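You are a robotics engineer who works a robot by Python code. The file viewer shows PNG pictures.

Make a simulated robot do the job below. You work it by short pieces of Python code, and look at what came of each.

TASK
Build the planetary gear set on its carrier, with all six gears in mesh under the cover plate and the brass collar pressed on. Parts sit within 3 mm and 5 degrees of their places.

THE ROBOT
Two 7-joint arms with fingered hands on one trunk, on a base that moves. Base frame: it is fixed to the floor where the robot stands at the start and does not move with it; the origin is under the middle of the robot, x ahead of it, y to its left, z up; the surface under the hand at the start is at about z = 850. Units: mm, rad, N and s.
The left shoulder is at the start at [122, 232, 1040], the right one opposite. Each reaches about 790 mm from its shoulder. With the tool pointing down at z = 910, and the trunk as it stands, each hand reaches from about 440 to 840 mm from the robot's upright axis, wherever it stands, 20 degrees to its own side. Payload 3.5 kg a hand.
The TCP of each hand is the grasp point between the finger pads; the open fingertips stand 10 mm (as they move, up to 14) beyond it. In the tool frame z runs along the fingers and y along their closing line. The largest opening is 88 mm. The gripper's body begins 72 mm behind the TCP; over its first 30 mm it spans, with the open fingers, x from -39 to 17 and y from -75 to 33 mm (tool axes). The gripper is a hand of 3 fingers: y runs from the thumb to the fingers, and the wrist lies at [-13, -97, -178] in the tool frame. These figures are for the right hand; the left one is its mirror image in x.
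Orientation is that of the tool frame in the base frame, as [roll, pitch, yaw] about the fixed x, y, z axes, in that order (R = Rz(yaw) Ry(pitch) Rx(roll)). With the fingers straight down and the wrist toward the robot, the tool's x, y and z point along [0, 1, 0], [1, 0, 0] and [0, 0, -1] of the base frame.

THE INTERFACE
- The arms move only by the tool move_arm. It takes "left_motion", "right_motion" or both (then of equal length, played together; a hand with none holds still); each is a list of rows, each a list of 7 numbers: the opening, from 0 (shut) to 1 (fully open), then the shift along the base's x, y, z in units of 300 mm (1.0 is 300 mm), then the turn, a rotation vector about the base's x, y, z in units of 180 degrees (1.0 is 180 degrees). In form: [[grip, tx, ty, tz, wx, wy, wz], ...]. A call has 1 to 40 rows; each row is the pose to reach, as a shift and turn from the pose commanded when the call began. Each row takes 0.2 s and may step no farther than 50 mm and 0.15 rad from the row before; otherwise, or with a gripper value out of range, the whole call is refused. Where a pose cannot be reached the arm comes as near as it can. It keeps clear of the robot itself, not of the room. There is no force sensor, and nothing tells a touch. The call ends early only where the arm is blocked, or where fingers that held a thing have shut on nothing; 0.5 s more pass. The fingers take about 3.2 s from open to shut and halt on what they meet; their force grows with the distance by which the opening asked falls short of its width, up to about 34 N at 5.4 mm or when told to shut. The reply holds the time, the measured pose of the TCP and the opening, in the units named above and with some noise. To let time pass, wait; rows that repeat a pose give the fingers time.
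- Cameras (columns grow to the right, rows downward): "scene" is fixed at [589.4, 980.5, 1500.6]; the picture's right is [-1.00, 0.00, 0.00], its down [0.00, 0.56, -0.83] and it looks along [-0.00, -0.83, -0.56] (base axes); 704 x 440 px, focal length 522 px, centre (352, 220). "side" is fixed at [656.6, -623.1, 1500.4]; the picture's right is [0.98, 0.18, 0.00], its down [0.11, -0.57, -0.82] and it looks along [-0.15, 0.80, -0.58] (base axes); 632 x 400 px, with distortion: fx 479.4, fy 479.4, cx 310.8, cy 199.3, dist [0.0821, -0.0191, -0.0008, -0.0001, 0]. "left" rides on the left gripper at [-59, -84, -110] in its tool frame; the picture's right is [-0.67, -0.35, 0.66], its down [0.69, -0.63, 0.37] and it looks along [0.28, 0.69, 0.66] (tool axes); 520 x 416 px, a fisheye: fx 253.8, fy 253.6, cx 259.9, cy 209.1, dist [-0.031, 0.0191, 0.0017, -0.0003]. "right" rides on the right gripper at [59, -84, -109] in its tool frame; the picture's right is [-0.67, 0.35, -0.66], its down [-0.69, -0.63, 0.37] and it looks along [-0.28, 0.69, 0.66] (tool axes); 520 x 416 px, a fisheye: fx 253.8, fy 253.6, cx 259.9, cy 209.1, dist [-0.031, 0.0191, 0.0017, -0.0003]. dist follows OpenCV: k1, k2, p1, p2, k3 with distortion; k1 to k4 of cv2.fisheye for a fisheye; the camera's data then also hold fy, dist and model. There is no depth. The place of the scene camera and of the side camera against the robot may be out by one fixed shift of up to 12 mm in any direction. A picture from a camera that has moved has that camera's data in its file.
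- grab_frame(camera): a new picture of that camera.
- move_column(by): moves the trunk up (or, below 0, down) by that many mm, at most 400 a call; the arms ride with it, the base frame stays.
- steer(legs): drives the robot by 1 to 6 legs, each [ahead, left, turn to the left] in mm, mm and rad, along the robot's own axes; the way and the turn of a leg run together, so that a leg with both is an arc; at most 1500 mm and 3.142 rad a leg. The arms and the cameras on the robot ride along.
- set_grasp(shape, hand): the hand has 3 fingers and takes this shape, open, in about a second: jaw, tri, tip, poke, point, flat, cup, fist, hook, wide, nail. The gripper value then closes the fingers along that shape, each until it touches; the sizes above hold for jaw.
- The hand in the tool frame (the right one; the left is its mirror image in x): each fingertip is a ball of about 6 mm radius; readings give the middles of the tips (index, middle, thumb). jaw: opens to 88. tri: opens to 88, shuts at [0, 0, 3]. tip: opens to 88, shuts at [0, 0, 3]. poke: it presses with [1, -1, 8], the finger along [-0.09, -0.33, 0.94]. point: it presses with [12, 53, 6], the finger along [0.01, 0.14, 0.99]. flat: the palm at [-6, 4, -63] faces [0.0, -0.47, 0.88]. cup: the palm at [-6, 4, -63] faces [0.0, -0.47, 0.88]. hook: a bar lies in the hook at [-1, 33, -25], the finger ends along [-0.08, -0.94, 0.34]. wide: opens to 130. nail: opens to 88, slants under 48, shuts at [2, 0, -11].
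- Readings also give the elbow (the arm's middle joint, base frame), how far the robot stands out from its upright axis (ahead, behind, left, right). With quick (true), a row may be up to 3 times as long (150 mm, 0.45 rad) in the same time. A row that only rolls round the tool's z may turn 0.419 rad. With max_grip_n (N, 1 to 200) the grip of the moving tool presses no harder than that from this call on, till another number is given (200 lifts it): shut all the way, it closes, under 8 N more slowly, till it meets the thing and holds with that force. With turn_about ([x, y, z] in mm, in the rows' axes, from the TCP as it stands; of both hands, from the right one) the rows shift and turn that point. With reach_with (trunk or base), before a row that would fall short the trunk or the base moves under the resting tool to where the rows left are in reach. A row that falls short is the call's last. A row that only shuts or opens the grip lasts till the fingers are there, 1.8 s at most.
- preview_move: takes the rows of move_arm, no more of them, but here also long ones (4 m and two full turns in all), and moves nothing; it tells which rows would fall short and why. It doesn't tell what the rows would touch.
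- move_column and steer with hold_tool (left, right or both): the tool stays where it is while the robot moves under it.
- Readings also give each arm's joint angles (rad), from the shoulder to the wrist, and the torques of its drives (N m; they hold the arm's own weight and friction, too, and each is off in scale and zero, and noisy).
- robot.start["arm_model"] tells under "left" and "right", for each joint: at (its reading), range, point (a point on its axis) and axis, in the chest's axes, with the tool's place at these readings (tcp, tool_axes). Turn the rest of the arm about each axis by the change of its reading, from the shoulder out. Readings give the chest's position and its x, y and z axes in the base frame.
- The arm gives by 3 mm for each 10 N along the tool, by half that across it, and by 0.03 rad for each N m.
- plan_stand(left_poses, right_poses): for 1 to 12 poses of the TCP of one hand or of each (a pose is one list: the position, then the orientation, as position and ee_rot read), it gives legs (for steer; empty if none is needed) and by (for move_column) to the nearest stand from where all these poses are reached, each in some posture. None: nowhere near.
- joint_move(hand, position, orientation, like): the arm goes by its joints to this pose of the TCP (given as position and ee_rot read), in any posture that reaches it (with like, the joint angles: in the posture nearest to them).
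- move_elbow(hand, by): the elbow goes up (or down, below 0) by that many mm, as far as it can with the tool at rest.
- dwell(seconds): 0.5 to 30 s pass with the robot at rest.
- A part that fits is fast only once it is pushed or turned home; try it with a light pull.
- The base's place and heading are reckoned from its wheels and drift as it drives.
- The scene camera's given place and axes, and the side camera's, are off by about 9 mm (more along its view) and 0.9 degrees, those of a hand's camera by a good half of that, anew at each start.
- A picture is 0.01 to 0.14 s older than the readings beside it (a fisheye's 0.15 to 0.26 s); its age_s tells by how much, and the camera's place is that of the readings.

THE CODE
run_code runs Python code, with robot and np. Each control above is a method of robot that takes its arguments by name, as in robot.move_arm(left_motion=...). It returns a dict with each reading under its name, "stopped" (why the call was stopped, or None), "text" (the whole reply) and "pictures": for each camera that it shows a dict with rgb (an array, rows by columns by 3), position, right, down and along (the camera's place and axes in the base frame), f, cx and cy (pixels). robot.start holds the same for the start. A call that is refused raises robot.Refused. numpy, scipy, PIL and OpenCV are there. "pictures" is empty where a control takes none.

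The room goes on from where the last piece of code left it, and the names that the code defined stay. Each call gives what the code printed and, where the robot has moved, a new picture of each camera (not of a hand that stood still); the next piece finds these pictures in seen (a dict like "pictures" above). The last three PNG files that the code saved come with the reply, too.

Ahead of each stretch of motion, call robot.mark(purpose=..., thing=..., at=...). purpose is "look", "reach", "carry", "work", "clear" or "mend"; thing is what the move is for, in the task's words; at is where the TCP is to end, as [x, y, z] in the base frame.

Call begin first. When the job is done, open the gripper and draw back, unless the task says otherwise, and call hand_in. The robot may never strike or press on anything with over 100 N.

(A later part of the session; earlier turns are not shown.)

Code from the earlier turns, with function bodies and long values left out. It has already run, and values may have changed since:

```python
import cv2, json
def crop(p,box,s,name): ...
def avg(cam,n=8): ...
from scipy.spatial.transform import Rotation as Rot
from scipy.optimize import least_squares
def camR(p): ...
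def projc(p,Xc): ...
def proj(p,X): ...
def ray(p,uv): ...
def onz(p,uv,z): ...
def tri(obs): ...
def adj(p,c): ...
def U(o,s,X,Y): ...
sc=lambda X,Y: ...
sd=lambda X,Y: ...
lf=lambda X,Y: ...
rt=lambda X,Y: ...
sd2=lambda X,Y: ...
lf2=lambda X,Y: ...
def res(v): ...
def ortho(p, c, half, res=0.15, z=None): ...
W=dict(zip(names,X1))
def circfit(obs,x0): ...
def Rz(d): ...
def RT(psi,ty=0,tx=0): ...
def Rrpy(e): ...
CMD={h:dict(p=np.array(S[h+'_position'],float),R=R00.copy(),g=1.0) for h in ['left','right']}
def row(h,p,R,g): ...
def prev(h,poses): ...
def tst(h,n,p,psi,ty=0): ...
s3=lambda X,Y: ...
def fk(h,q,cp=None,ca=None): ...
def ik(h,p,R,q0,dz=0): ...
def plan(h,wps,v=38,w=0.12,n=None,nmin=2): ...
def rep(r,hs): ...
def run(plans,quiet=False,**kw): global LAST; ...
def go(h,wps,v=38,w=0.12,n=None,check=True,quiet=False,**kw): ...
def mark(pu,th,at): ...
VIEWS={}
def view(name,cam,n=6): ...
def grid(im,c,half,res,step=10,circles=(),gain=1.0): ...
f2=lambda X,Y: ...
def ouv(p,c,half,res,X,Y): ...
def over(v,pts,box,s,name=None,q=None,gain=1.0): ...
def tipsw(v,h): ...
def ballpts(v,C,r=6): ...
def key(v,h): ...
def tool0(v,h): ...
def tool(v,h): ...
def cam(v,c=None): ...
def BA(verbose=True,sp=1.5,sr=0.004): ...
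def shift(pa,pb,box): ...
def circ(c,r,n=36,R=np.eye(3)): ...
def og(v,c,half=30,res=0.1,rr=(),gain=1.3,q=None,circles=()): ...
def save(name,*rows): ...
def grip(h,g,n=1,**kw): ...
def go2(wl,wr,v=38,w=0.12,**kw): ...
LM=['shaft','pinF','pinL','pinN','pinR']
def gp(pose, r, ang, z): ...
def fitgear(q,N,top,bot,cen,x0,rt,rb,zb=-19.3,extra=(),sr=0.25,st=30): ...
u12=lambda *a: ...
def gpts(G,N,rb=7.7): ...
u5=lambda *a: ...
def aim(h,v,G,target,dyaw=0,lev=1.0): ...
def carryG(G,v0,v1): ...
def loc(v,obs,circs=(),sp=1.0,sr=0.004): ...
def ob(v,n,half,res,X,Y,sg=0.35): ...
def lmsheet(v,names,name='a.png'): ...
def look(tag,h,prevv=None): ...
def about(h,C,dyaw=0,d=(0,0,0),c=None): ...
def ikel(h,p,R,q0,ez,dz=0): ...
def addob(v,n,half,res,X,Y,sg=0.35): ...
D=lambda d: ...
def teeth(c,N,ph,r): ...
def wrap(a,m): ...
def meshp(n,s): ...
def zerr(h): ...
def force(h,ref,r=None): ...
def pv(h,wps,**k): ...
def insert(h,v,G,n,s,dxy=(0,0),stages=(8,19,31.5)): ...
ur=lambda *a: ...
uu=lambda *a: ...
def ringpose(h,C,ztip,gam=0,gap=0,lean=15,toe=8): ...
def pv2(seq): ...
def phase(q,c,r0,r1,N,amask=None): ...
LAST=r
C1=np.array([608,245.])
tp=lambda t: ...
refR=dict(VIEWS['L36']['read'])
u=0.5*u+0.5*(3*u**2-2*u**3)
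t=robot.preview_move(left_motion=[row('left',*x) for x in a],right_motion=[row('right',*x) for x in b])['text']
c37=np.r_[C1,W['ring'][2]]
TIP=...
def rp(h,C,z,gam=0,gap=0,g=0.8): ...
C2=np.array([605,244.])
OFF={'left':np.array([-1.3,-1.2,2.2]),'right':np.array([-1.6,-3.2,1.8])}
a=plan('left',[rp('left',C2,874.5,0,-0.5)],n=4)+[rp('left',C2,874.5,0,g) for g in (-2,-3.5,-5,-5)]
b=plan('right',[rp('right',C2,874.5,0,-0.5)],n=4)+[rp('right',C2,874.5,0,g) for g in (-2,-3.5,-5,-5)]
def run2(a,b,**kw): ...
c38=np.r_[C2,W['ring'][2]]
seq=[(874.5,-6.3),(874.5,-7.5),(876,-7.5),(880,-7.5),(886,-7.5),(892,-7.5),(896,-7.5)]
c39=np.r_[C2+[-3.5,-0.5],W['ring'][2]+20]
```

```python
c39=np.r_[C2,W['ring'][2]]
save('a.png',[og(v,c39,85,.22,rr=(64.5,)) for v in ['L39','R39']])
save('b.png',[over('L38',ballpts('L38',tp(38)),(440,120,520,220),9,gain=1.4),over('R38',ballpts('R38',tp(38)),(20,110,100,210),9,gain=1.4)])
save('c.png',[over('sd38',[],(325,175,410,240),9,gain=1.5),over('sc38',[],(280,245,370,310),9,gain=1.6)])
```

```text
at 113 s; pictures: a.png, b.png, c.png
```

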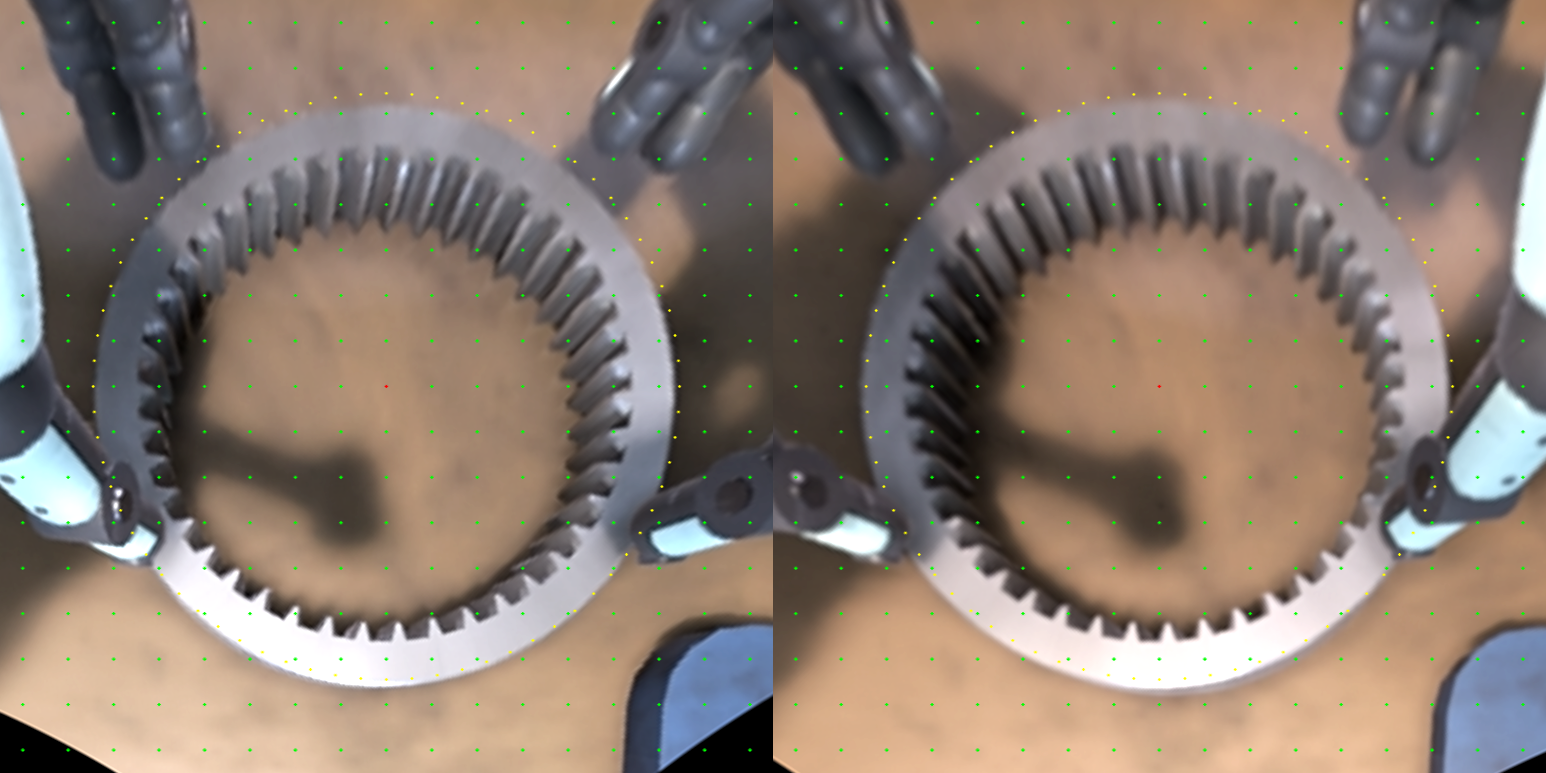

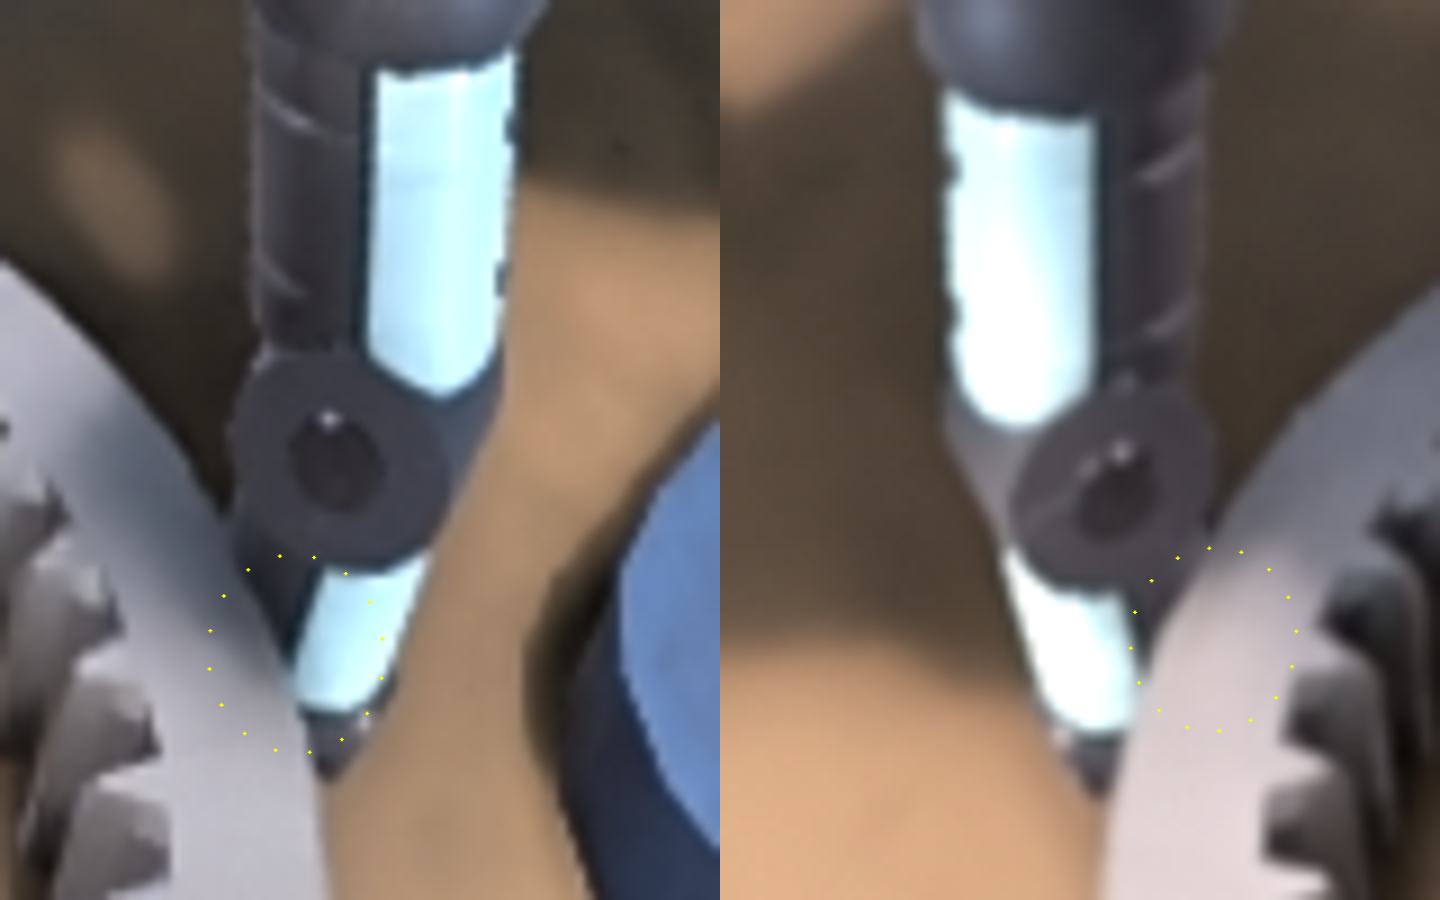

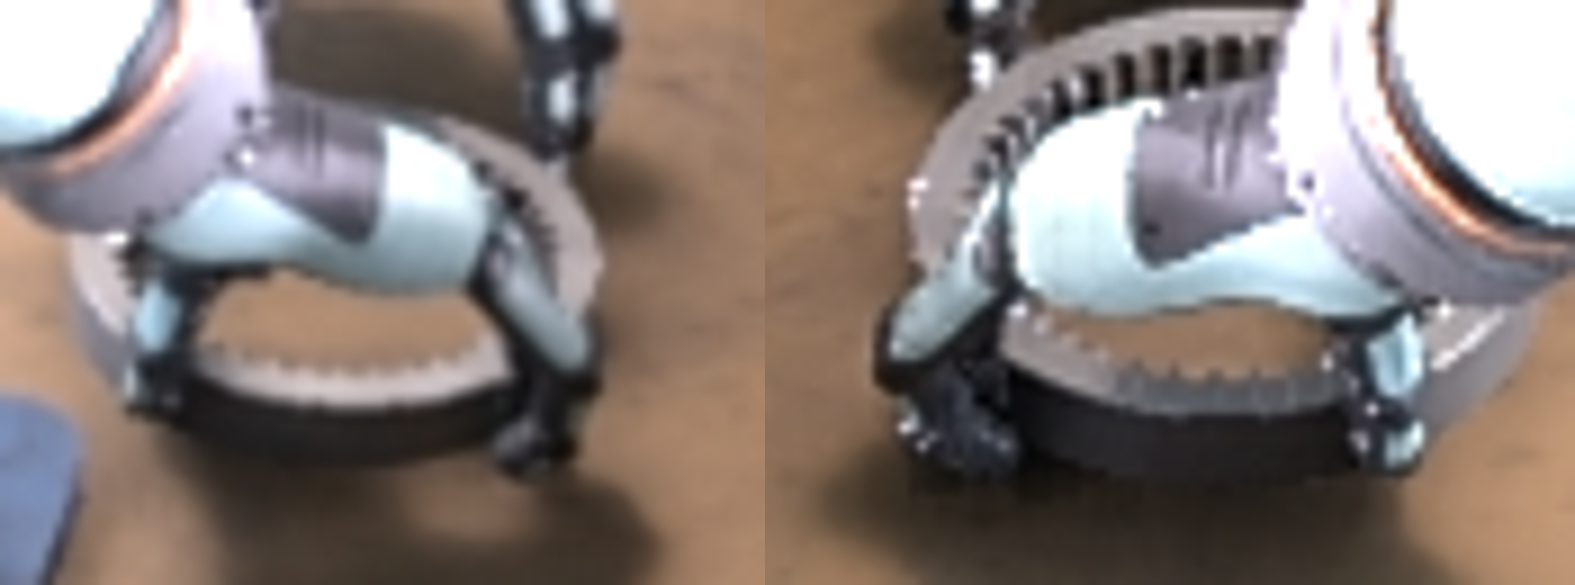

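```python
C3=np.array([603,244.7])
def wallpose(h,C,ztip,al,dl=0,dr=0,ll=15,lr=15,r=58):
    u=np.array([np.cos(np.radians(al)),np.sin(np.radians(al)),0])
    if h=='left': R=RT(al-dl,-ll);c=np.r_[C[:2],ztip]+r*u;t=[1,0,3]
    else: R=RT(al+dr,lr);c=np.r_[C[:2],ztip]-r*u;t=[-1,0,3]
    return c-R@t-OFF[h],R
def pv3(seq,**k):
    t=robot.preview_move(**{h+'_motion':[row(h,*wallpose(h,*a,**k),0.3) for a in seq] for h in TIP})['text'];return [l[:150] for l in t.split('\n') if 'fingertips' not in l]
for k in [dict(ll=10,lr=10),dict(ll=16,lr=16),dict(ll=22,lr=16),dict(dl=10,ll=16,lr=16),dict(dl=10,ll=22,lr=20),dict(dl=10,dr=8,ll=22,lr=20)]:
    seq=[(C3,905,25),(C3,875,25),(C3,975,25),((C3+W['car'][:2])/2,975,33),(W['car'],975,41.6),(W['car'],912,41.6),(W['car'],912,46)]
    print(k,pv3(seq,**k))
```

```text
{'ll': 10, 'lr': 10} ['every row is in reach']
{'ll': 16, 'lr': 16} ['every row is in reach']
{'ll': 22, 'lr': 16} ['left hand would fall short: row 6, 7 (row 6: joint 7 at its end (1 is at the shoulder); short by 16.0 mm and 0.0 rad; another posture of the arm reach']
{'dl': 10, 'll': 16, 'lr': 16} ['every row is in reach']
{'dl': 10, 'll': 22, 'lr': 20} ['every row is in reach']
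{'dl': 10, 'dr': 8, 'll': 22, 'lr': 20} ['every row is in reach']
at 113 s; pictures: scene, side
```

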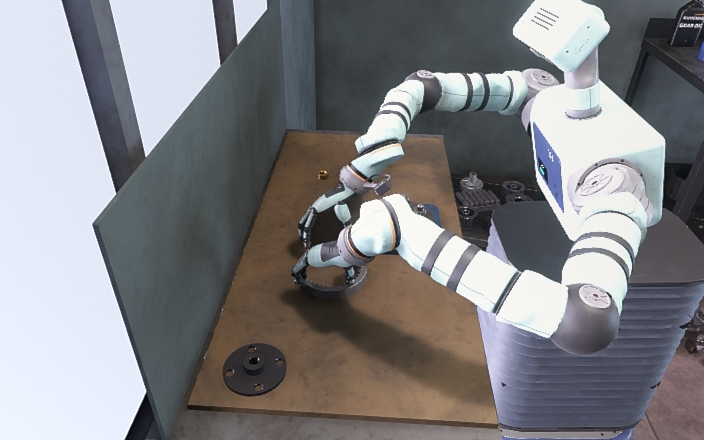

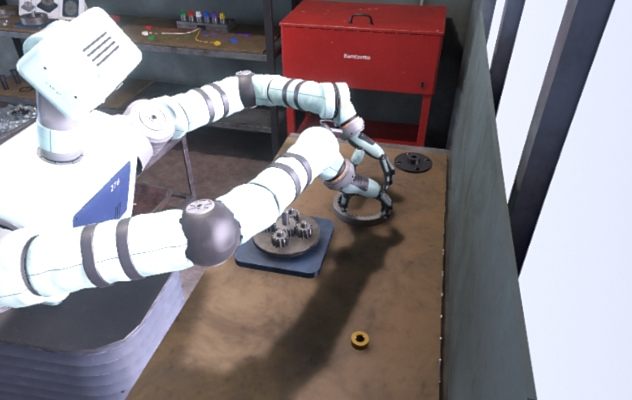

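```python
def handballs(h,P,R,w=32):
    e=(w-13)/2;segs=[((5,13+e,3),(5,24+e*.8,-5),6.5),((5,24+e*.8,-5),(6,32+e*.5,-24),7.5),((6,32+e*.5,-24),(5,14,-62),8),
    ((-9,13+e,3),(-11,25+e,-3),6.5),((-11,25+e,-3),(-15,37+e*.6,-22),7.5),((-15,37+e*.6,-22),(-15,16,-62),8),
    ((3,8,-70),(0,-55,-122),14),((-20,8,-70),(-25,-55,-122),14),((0,-13-e,3),(3,-24-e*.6,-12),9),((3,-24-e*.6,-12),(8,-32,-42),10),((8,-32,-42),(8,-35,-85),15),
    ((-13,-70,-142),(-13,-130,-222),40),((59,-84,-109),(64,-96,-121),22),((59,-84,-115),(10,-70,-140),8)]
    B=[]
    for a,b,r in segs:
        for t in np.linspace(0,1,6):
            x=np.array(a)*(1-t)+np.array(b)*t
            if h=='left':x=x*[-1,1,1]
            B.append(np.r_[P+R@x,r])
    return np.array(B)
for k in [dict(ll=8,lr=8),dict(ll=12,lr=12),dict(ll=16,lr=16),dict(dl=8,ll=12,lr=12),dict(dl=10,ll=16,lr=16)]:
    A_,B_=[handballs(h,*wallpose(h,W['car'],910,41.6,**k)) for h in TIP]
    d=np.linalg.norm(A_[:,None,:3]-B_[None,:,:3],axis=2)-A_[:,None,3]-B_[None,:,3];i,j=np.unravel_index(d.argmin(),d.shape)
    sh=lambda B:(np.hypot(np.maximum(0,np.linalg.norm(B[:,:2]-W['shaft'][:2],axis=1)-7),np.maximum(0,B[:,2]-948))-B[:,3]).min()
    print(k,round(d.min(),1),i//6,j//6,'shaft',round(sh(A_),1),round(sh(B_),1))
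    for h in TIP: print('    ',h,*ikel(h,*wallpose(h,W['car'],912,43,**k),np.array([1.7,1.1,-1,2.2,1.7,-2,2.4] if h=='left' else LAST['right_joint angles']),1060))
    
for u in [(665,632),(627,680),(740,625)]: print(onz(cam('L39'),ouv(cam('L39'),c39,85,.22,*u),876))
```

```text
{'ll': 8, 'lr': 8} 18.2 12 7 shaft 6.6 3.5
     left [ 2.17  1.08 -1.63  2.17  1.95 -1.97  2.98] 4.0 [ 361.51  373.71 1158.6 ]
     right [ 1.82  0.77 -1.14  2.16 -2.37  1.46 -2.41] 0.0 [ 412.36 -316.93 1060.25]
{'ll': 12, 'lr': 12} 20.4 12 7 shaft 6.5 3.1
     left [ 2.21  1.11 -1.69  2.22  1.86 -1.86  2.98] 5.7 [ 353.01  380.67 1166.75]
     right [ 1.81  0.8  -1.15  2.15 -2.3   1.36 -2.37] 0.0 [ 409.15 -327.34 1060.18]
{'ll': 16, 'lr': 16} 19.9 12 6 shaft 6.7 2.9
     left [ 2.26  1.15 -1.75  2.25  1.77 -1.76  2.98] 9.0 [ 343.94  387.78 1174.32]
     right [ 1.8   0.84 -1.16  2.15 -2.22  1.26 -2.34] 0.0 [ 405.75 -337.14 1060.1 ]
{'dl': 8, 'll': 12, 'lr': 12} 15.2 12 6 shaft 7.3 3.1
     left [ 1.7   1.08 -1.09  2.25  1.92 -2.31  2.98] 0.0 [ 369.3   406.24 1060.29]
     right [ 1.81  0.8  -1.15  2.15 -2.3   1.36 -2.37] 0.0 [ 409.15 -327.34 1060.18]
{'dl': 10, 'll': 16, 'lr': 16} 17.6 12 6 shaft 9.0 2.9
     left [ 1.68  1.14 -1.08  2.3   1.79 -2.17  2.89] 0.0 [ 359.06  420.02 1060.11]
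     right [ 1.8   0.84 -1.16  2.15 -2.22  1.26 -2.34] 0.0 [ 405.75 -337.14 1060.1 ]
[551.78 178.01 876.  ]
[540.67 186.8  876.  ]
[553.4  160.65 876.  ]
at 113 s; pictures: none, as the robot has not moved
```

```python
KW=dict(dl=12,ll=12,lr=8)
OFF={'left':np.array([-1.8,-1.5,1.8]),'right':np.array([-1.5,-2.6,1.8])}
def wp(h,C,z,al,g): return (*wallpose(h,C,z,al,**KW),g)
mark('mend','ring gear',wp('left',C3,874,25,0)[0])
r=go2([wp('left',C3,903,25,0.38),wp('left',C3,892,25,0.36)],[wp('right',C3,903,25,0.38),wp('right',C3,892,25,0.36)],v=14,w=0.08)
look(40,'left');view('R40','right')
c40=np.r_[C3,W['ring'][2]]
save('a.png',[og(v,c40,85,.22,rr=(64.5,),circles=[(*t[:2],6) for t in tp(40)]) for v in ['L40','R40']])
T=tp(40)-[*C3,863];print(np.c_[np.linalg.norm(T[:,:2],axis=1),np.degrees(np.arctan2(T[:,1],T[:,0])),T[:,2]])
```

```text
left pos [655.0, 269.0, 894.8] err [-2.45 -1.37  1.46] roterr [ 0.04  0.21 -0.08] w 32.5
   tips [[-5.0, 20.8, 3.0], [9.3, 22.3, 2.6], [-0.6, -22.0, 1.1]] elbow [323.4, 463.2, 1018.6]
   q [1.358, 1.243, -0.782, 1.7, 1.532, -1.491, 1.499] tau [13.43, 4.67, 3.84, 0.31, -0.3, 0.13, 0.07]
right pos [550.2, 219.8, 894.9] err [-1.49 -3.51  1.59] roterr [0.19 0.31 0.14] w 30.5
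   tips [[4.7, 21.3, 3.9], [-9.0, 22.4, 3.4], [-0.1, -22.8, 3.4]] elbow [406.7, -136.2, 1084.5]
   q [2.08, 0.218, -1.389, 1.222, -2.255, 1.271, -2.302] tau [14.71, 5.93, 5.38, -0.66, -0.06, -0.39, -0.12]
t 114.9 stopped None chest [64.9, 1.7, 1027.8] [1.0, -0.3, 0.002]
[[  77.19   17.78   29.82]
 [  81.07   27.66   27.26]
 [  35.92   31.16   30.92]
 [  37.44 -162.69   28.64]
 [  36.99 -141.53   27.16]
 [  81.19 -155.06   28.6 ]]
at 115 s; pictures: scene, right, left, side, a.png
```

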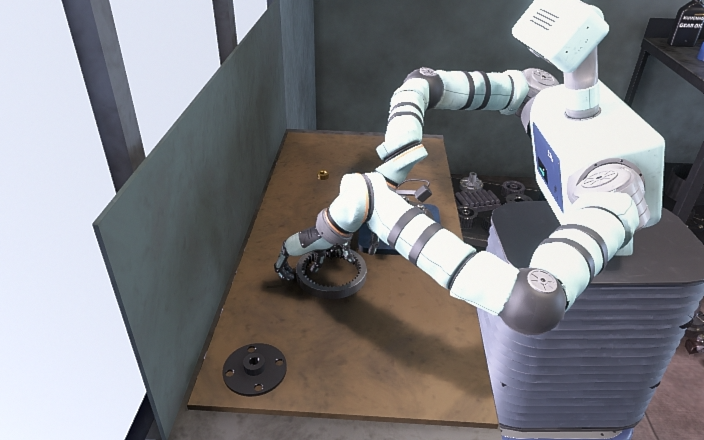

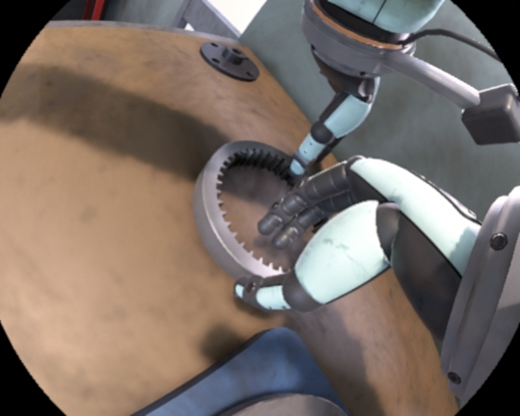

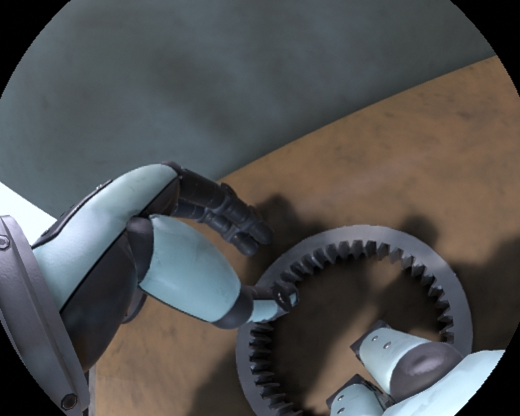

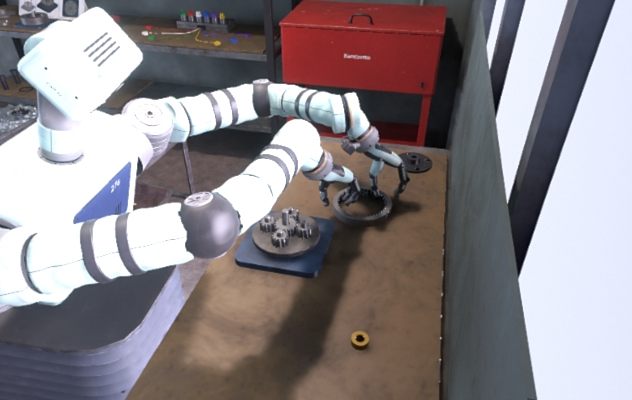

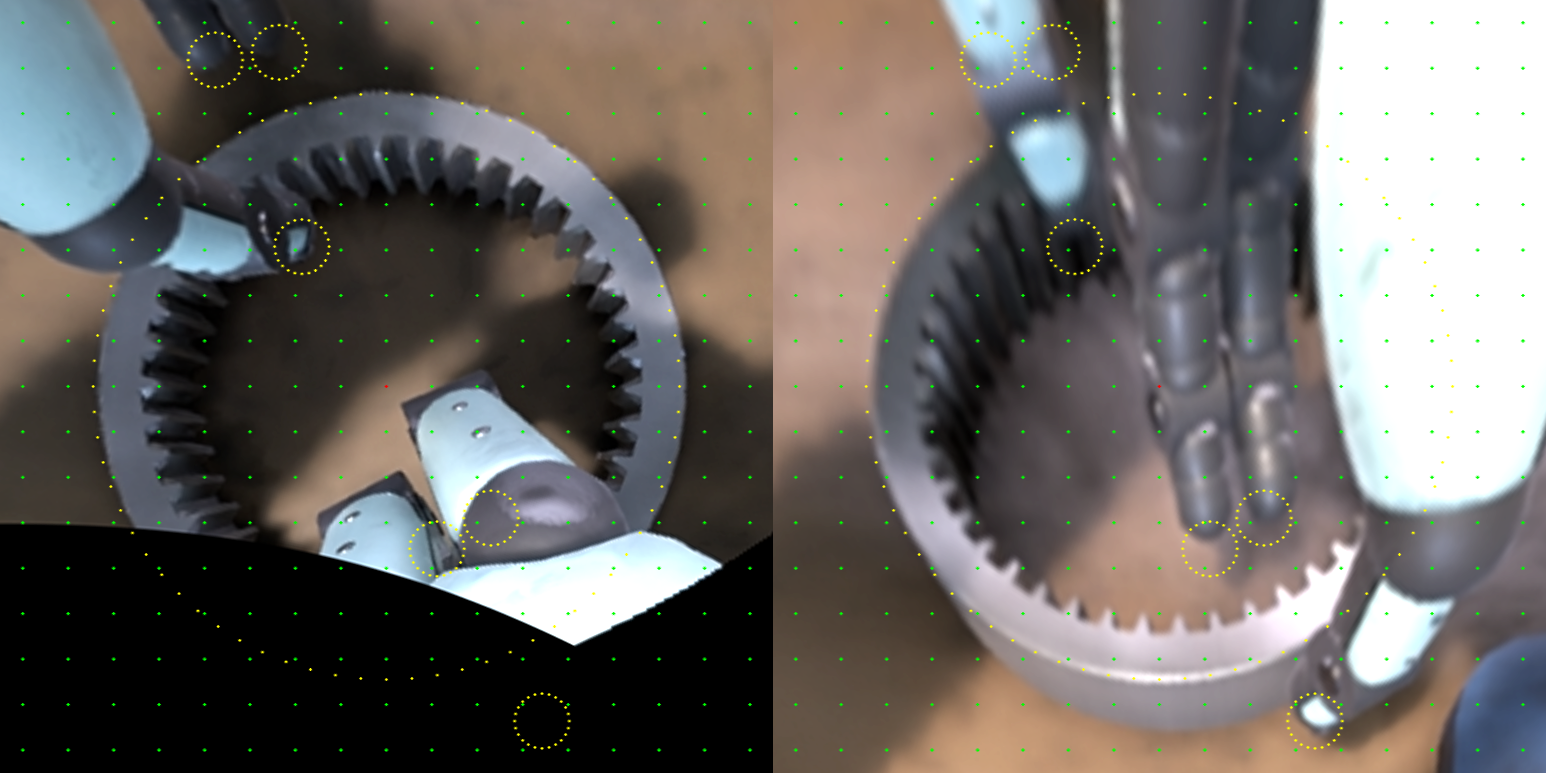

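```python
C3=np.array([603.6,244.0])
a=plan('left',[wp('left',C3+[0.8,0],874.8,25,0.36)],v=7);b=plan('right',[wp('right',C3,875.3,25,0.36)],n=len(a))
a+=[(a[-1][0],a[-1][1],0.0)]*6;b+=[(b[-1][0],b[-1][1],0.0)]*6
refR=dict(VIEWS['L40']['read'])
run2(a,b,max_grip_n=18)
look(41,'left');view('R41','right')
mark('carry','ring gear',wp('left',W['car'],908,41.6,0)[0])
run2(*[plan(h,[(CMD[h]['p']+[0,0,22],None,None)],v=5) for h in TIP])
look(42,'left');view('R42','right')
c42=np.r_[C3,W['ring'][2]+19]
save('a.png',[og(v,c42,85,.22,rr=(64.5,)) for v in ['L42','R42']])
save('b.png',[over('sd42',circ(c42,64.5),(310,150,430,260),7,gain=1.3),over('sc42',circ(c42,64.5),(270,210,390,320),7,gain=1.3)])
T=tp(42)-[*C3,883];print(np.c_[np.linalg.norm(T[:,:2],axis=1),np.degrees(np.arctan2(T[:,1],T[:,0])),T[:,2]])
```

```text
left pos [657.3, 268.9, 879.4] err [-1.55 -0.77  3.26] roterr [-0.01  0.15  0.1 ] w 8.8
   tips [[-5.4, 9.4, 2.9], [9.0, 7.1, 2.6], [-2.4, -12.1, 2.4]] elbow [317.2, 462.9, 1008.0]
   q [1.326, 1.225, -0.789, 1.695, 1.487, -1.456, 1.497] tau [14.3, 4.48, 3.95, 0.27, -0.35, 0.13, 0.03]
right pos [551.9, 221.2, 876.7] err [-0.39 -1.41  0.09] roterr [0.3  0.36 0.25] w 7.2
   tips [[3.5, 9.8, 4.9], [-8.3, 10.9, 2.5], [-0.7, -11.4, 3.3]] elbow [412.2, -135.5, 1069.7]
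   q [2.033, 0.204, -1.382, 1.22, -2.304, 1.264, -2.293] tau [14.38, 6.6, 4.71, -1.23, -0.21, 0.01, -0.19]
t 118.5 stopped None chest [64.4, 2.0, 1028.3] [1.0, -0.3, 0.002]
F [ 0.12 -0.15 -0.47] [-0.49  2.6   0.4 ]
left pos [658.4, 269.5, 899.8] err [-0.45 -0.17  1.66] roterr [0.08 0.28 0.14] w 8.6
   tips [[-5.4, 9.4, 2.9], [9.8, 7.2, 3.0], [-1.2, -11.7, 1.8]] elbow [323.1, 460.5, 1017.2]
   q [1.37, 1.236, -0.784, 1.689, 1.538, -1.504, 1.503] tau [16.15, 5.37, 4.95, 0.77, -0.58, 0.26, 0.05]
right pos [552.3, 219.7, 897.0] err [ 0.01 -2.91 -1.61] roterr [0.25 0.47 0.15] w 8.0
   tips [[5.4, 8.7, 3.6], [-9.3, 11.2, 2.7], [-0.1, -9.5, 1.8]] elbow [405.6, -136.5, 1083.1]
   q [2.07, 0.216, -1.37, 1.22, -2.274, 1.288, -2.316] tau [16.1, 6.99, 6.02, -0.96, -0.38, -0.54, -0.09]
t 120.2 stopped None chest [65.1, 2.1, 1028.7] [1.0, -0.3, 0.002]
F [ 0.43 -0.37 -3.47] [-0.69  0.48 -2.58]
[[  68.86   18.55   15.03]
 [  69.69   30.98   11.82]
 [  48.68   26.     15.34]
 [  48.41 -161.58   11.18]
 [  46.47 -143.68    9.91]
 [  66.27 -154.82   12.26]]
at 120 s; pictures: scene, right, left, side, a.png, b.png
```

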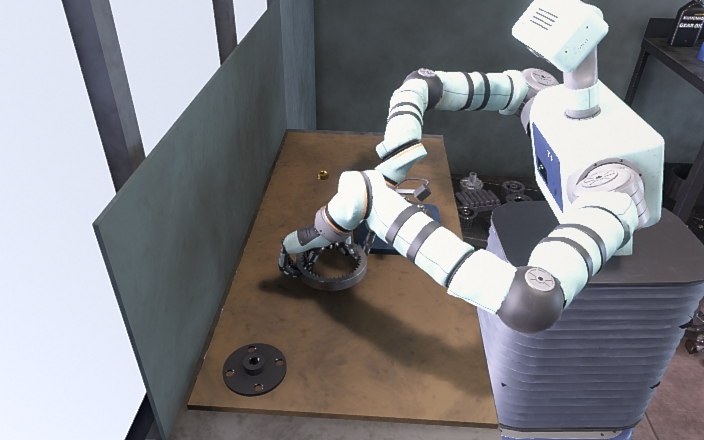

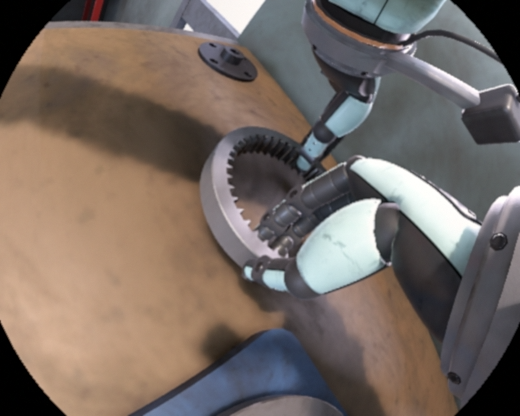

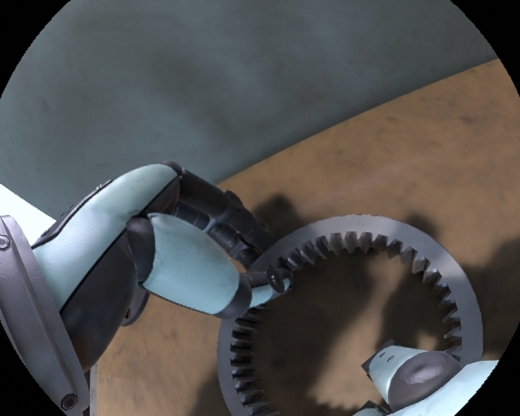

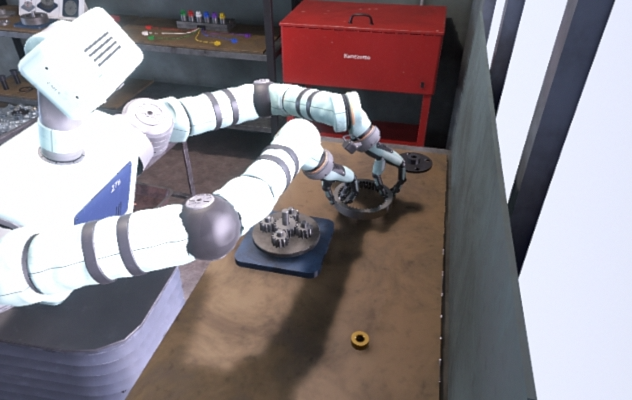

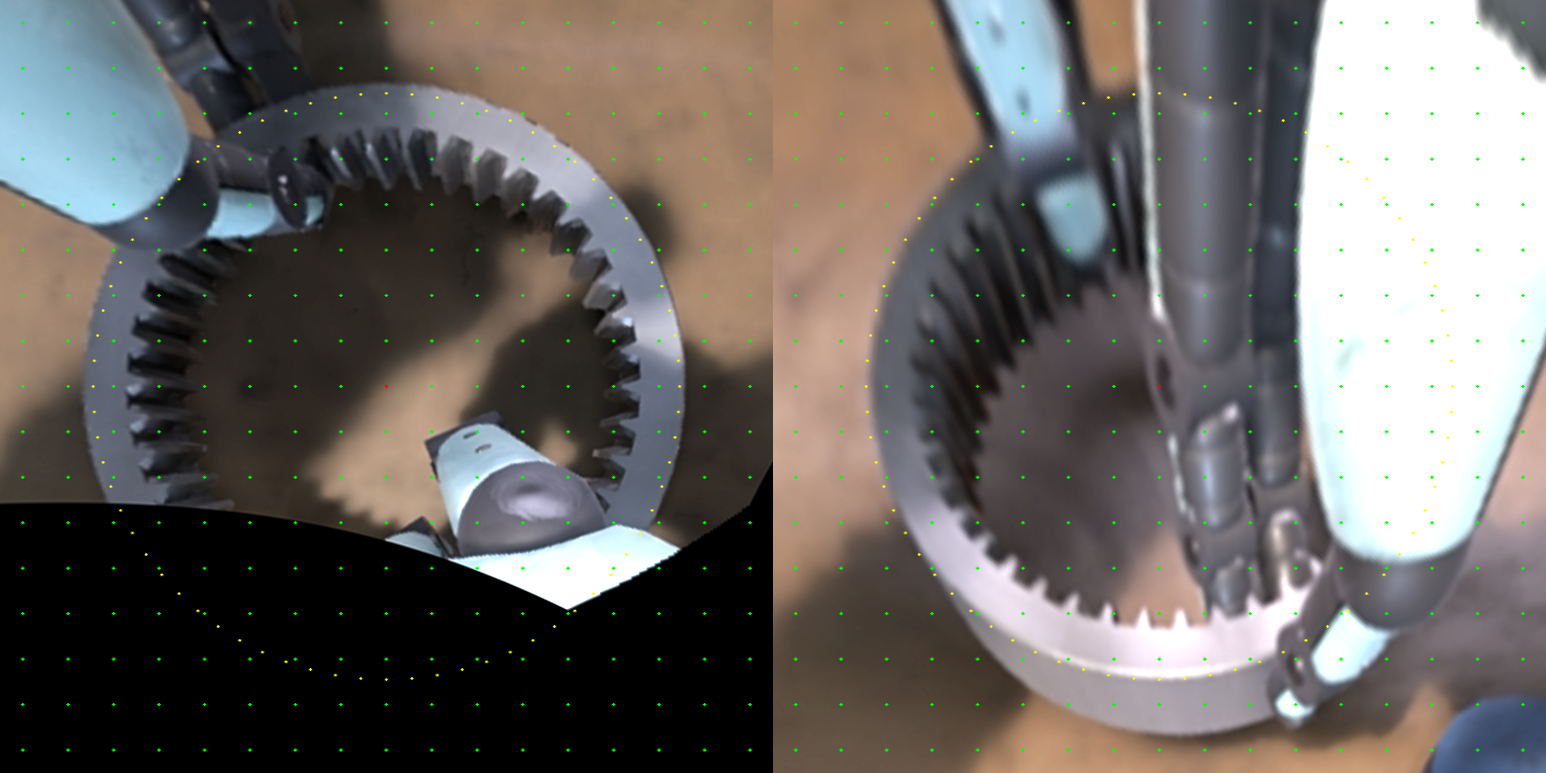

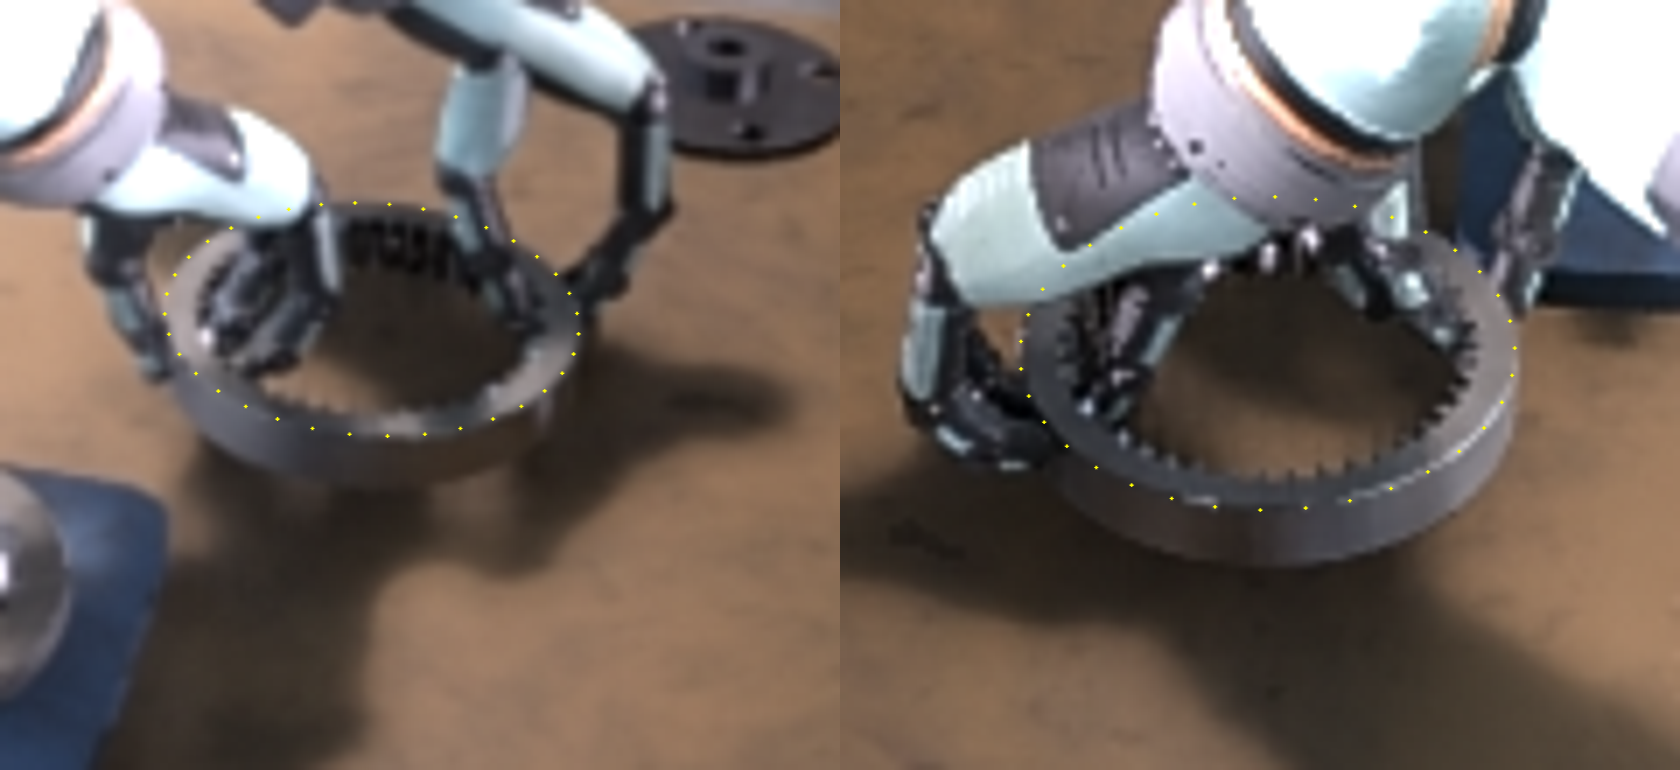

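```python
def sample(q,uv):
    uv=(uv-.5).astype(np.float32);return cv2.remap(q['rgbf'].astype(np.float32),uv[...,0],uv[...,1],cv2.INTER_CUBIC)
def edgepts(q,G,rad,z,angs,srch=3.0):
    out=[];rr=np.arange(-srch,srch+.01,.1)
    for a in angs:
        X=gp(G,(rad+rr)[:,None],(a-G[5]+np.array([-1.2,-.6,0,.6,1.2]))[None,:]+0*rr[:,None],z);uv=proj(q,X)
        H,Wd=q['rgb'].shape[:2]
        if uv.min()<2 or uv[...,0].max()>Wd-2 or uv[...,1].max()>H-2: continue
        s=sample(q,uv).mean(1);g=np.linalg.norm(s[6:]-s[:-6],axis=1);k=g.argmax()
        if 0<k<len(g)-1 and g[k]>5: out.append(uv[k+3,2])
    return out
def fitcirc(obs,G0,st=8):
    # obs: (camera, radius, z, uv, sigma)
    def f(x):
        Rm=Rot.from_rotvec(np.radians([x[3],x[4],0])).as_matrix();n=Rm[:,2];r=[]
        for (q,rad,z,uv,sg),d in zip(obs,ds):
            c=x[:3]+z*n;X=q['position']+d*((c-q['position'])@n)/(d@n);r.append((np.linalg.norm(X-c)-rad)/sg)
        return np.r_[r,x[3]/st,x[4]/st]
    ds=[ray(o[0],o[3]) for o in obs]
    s=least_squares(f,G0[:5],loss='cauchy');print('circ',s.x,'n',len(obs),'med',np.median(np.abs(s.fun)).round(2),'sd',np.sqrt(np.diag(np.linalg.inv(s.jac.T@s.jac))))
    return np.r_[s.x,G0[5]]
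def ringobs(spec,G,srch=3): return [(cam(v),rad,z,uv,sg) for v,rad,z,angs,sg in spec for uv in edgepts(cam(v),G,rad,z,angs,srch)]
G=np.r_[c42+[1,0,1.5],0,0,0]
spec=[('L42',64.4,0,list(range(-112,8,4))+list(range(68,112,4)),.4),('R42',64.5,-19.6,range(140,200,4),.5),('R42',64.4,0,range(45,110,4),.6),('sc42',64.5,-19.6,range(50,160,6),.8),('sc42',64.4,0,range(-30,10,6),.8),('sd42',64.5,-19.6,range(-160,-60,6),1),('sd42',64.4,0,range(-20,10,6),1)]
for s_ in (3.5,2): G=fitcirc(ringobs(spec,G,s_),G)
print([phase(cam('R42'),G[:3],52,54,42,(m,18)) for m in (150,165,178)],[phase(cam('L42'),G[:3],53,54.5,42,(m,20)) for m in (-90,-30,0,85)])
save('a.png',[og(v,G[:3],75,.2,rr=(64.5,),circles=teeth(G,42,0,51)) for v in ['L42','R42']])
```

```text
circ [603.99 243.21 902.6   -0.59  -0.71] n 101 med 0.48 sd [0.18 0.17 0.26 0.31 0.25]
circ [604.11 243.11 902.39  -0.52  -0.66] n 93 med 0.41 sd [0.18 0.16 0.25 0.28 0.23]
[np.float64(3.61), np.float64(3.62), np.float64(3.87)] [np.float64(2.99), np.float64(4.69), np.float64(4.86), np.float64(4.23)]
at 120 s; pictures: a.png
```

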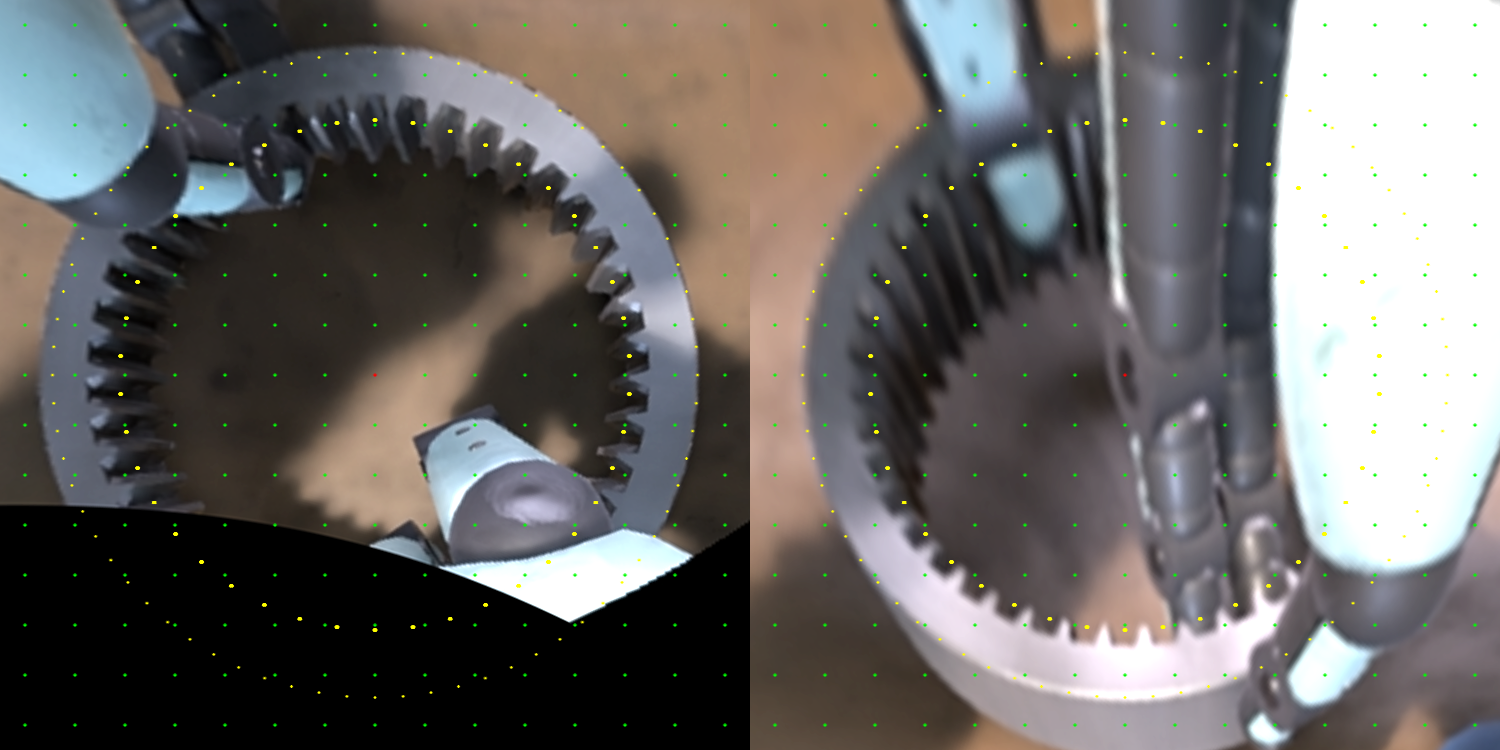

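```python
def rigid(c0,wps,v=20,w=0.05,n=None,g=None):
    # wps: (centre, rotation) of the held thing, from its present pose (c0, I)
    CMD['obj']=dict(p=np.array(c0,float),R=np.eye(3),g=0.0);pl=plan('obj',[(p,R,None) for p,R in wps],v,w,n);del CMD['obj']
    return [[(p+R@(CMD[h]['p']+OFF[h]-c0)-OFF[h],R@CMD[h]['R'],CMD[h]['g'] if g is None else g) for p,R,_ in pl] for h in ['left','right']]
cc=W['car'][:2]
run2(*rigid(G[:3],[([592,230,950],Rz(2)),([540,176,980],Rz(7)),(np.r_[cc+[3,3],980],Rz(15)),(np.r_[cc,958],Rz(15.6))],v=20))
look(43,'left');view('R43','right')
G43=np.r_[cc,958,0,0,0]
pts=[W[n] for n in LM]+circ(W['car'],67.7,36)
over('L43',pts,(200,190,500,416),5,'a.png',gain=1.4)
over('R43',pts,(130,110,350,330),5,'b.png',gain=1.3)
save('c.png',[over('sd43',circ(G43[:3],64.5),(230,170,340,270),7,gain=1.3),over('sc43',circ(G43[:3],64.5),(345,150,455,250),7,gain=1.3)])
```

```text
left pos [509.0, 136.2, 957.3] err [-1.7   0.07  3.54] roterr [0.   0.17 0.2 ] w 9.3
   tips [[-5.6, 10.5, 3.5], [9.4, 7.3, 3.9], [-2.1, -10.6, 1.8]] elbow [353.1, 416.4, 1108.0]
   q [1.894, 1.18, -1.152, 2.253, 1.957, -2.128, 2.763] tau [14.48, 2.55, 3.9, -2.21, -0.81, -0.35, 0.02]
right pos [419.0, 59.4, 954.2] err [-2.01 -2.87 -0.02] roterr [0.12 0.15 0.15] w 7.3
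   tips [[3.8, 9.5, 4.0], [-9.0, 11.3, 2.4], [-0.5, -11.1, 2.0]] elbow [400.3, -318.0, 1127.4]
   q [2.04, 0.836, -1.218, 2.162, -2.183, 1.382, -2.293] tau [12.4, 4.14, 6.22, -2.04, -0.35, -0.41, -0.15]
t 123.9 stopped None chest [65.1, 1.4, 1029.1] [1.0, -0.3, 0.002]
F [-3.73 -0.85  0.17] [-1.48 -0.74 -0.34]
at 124 s; pictures: scene, right, left, side, a.png, b.png, c.png
```

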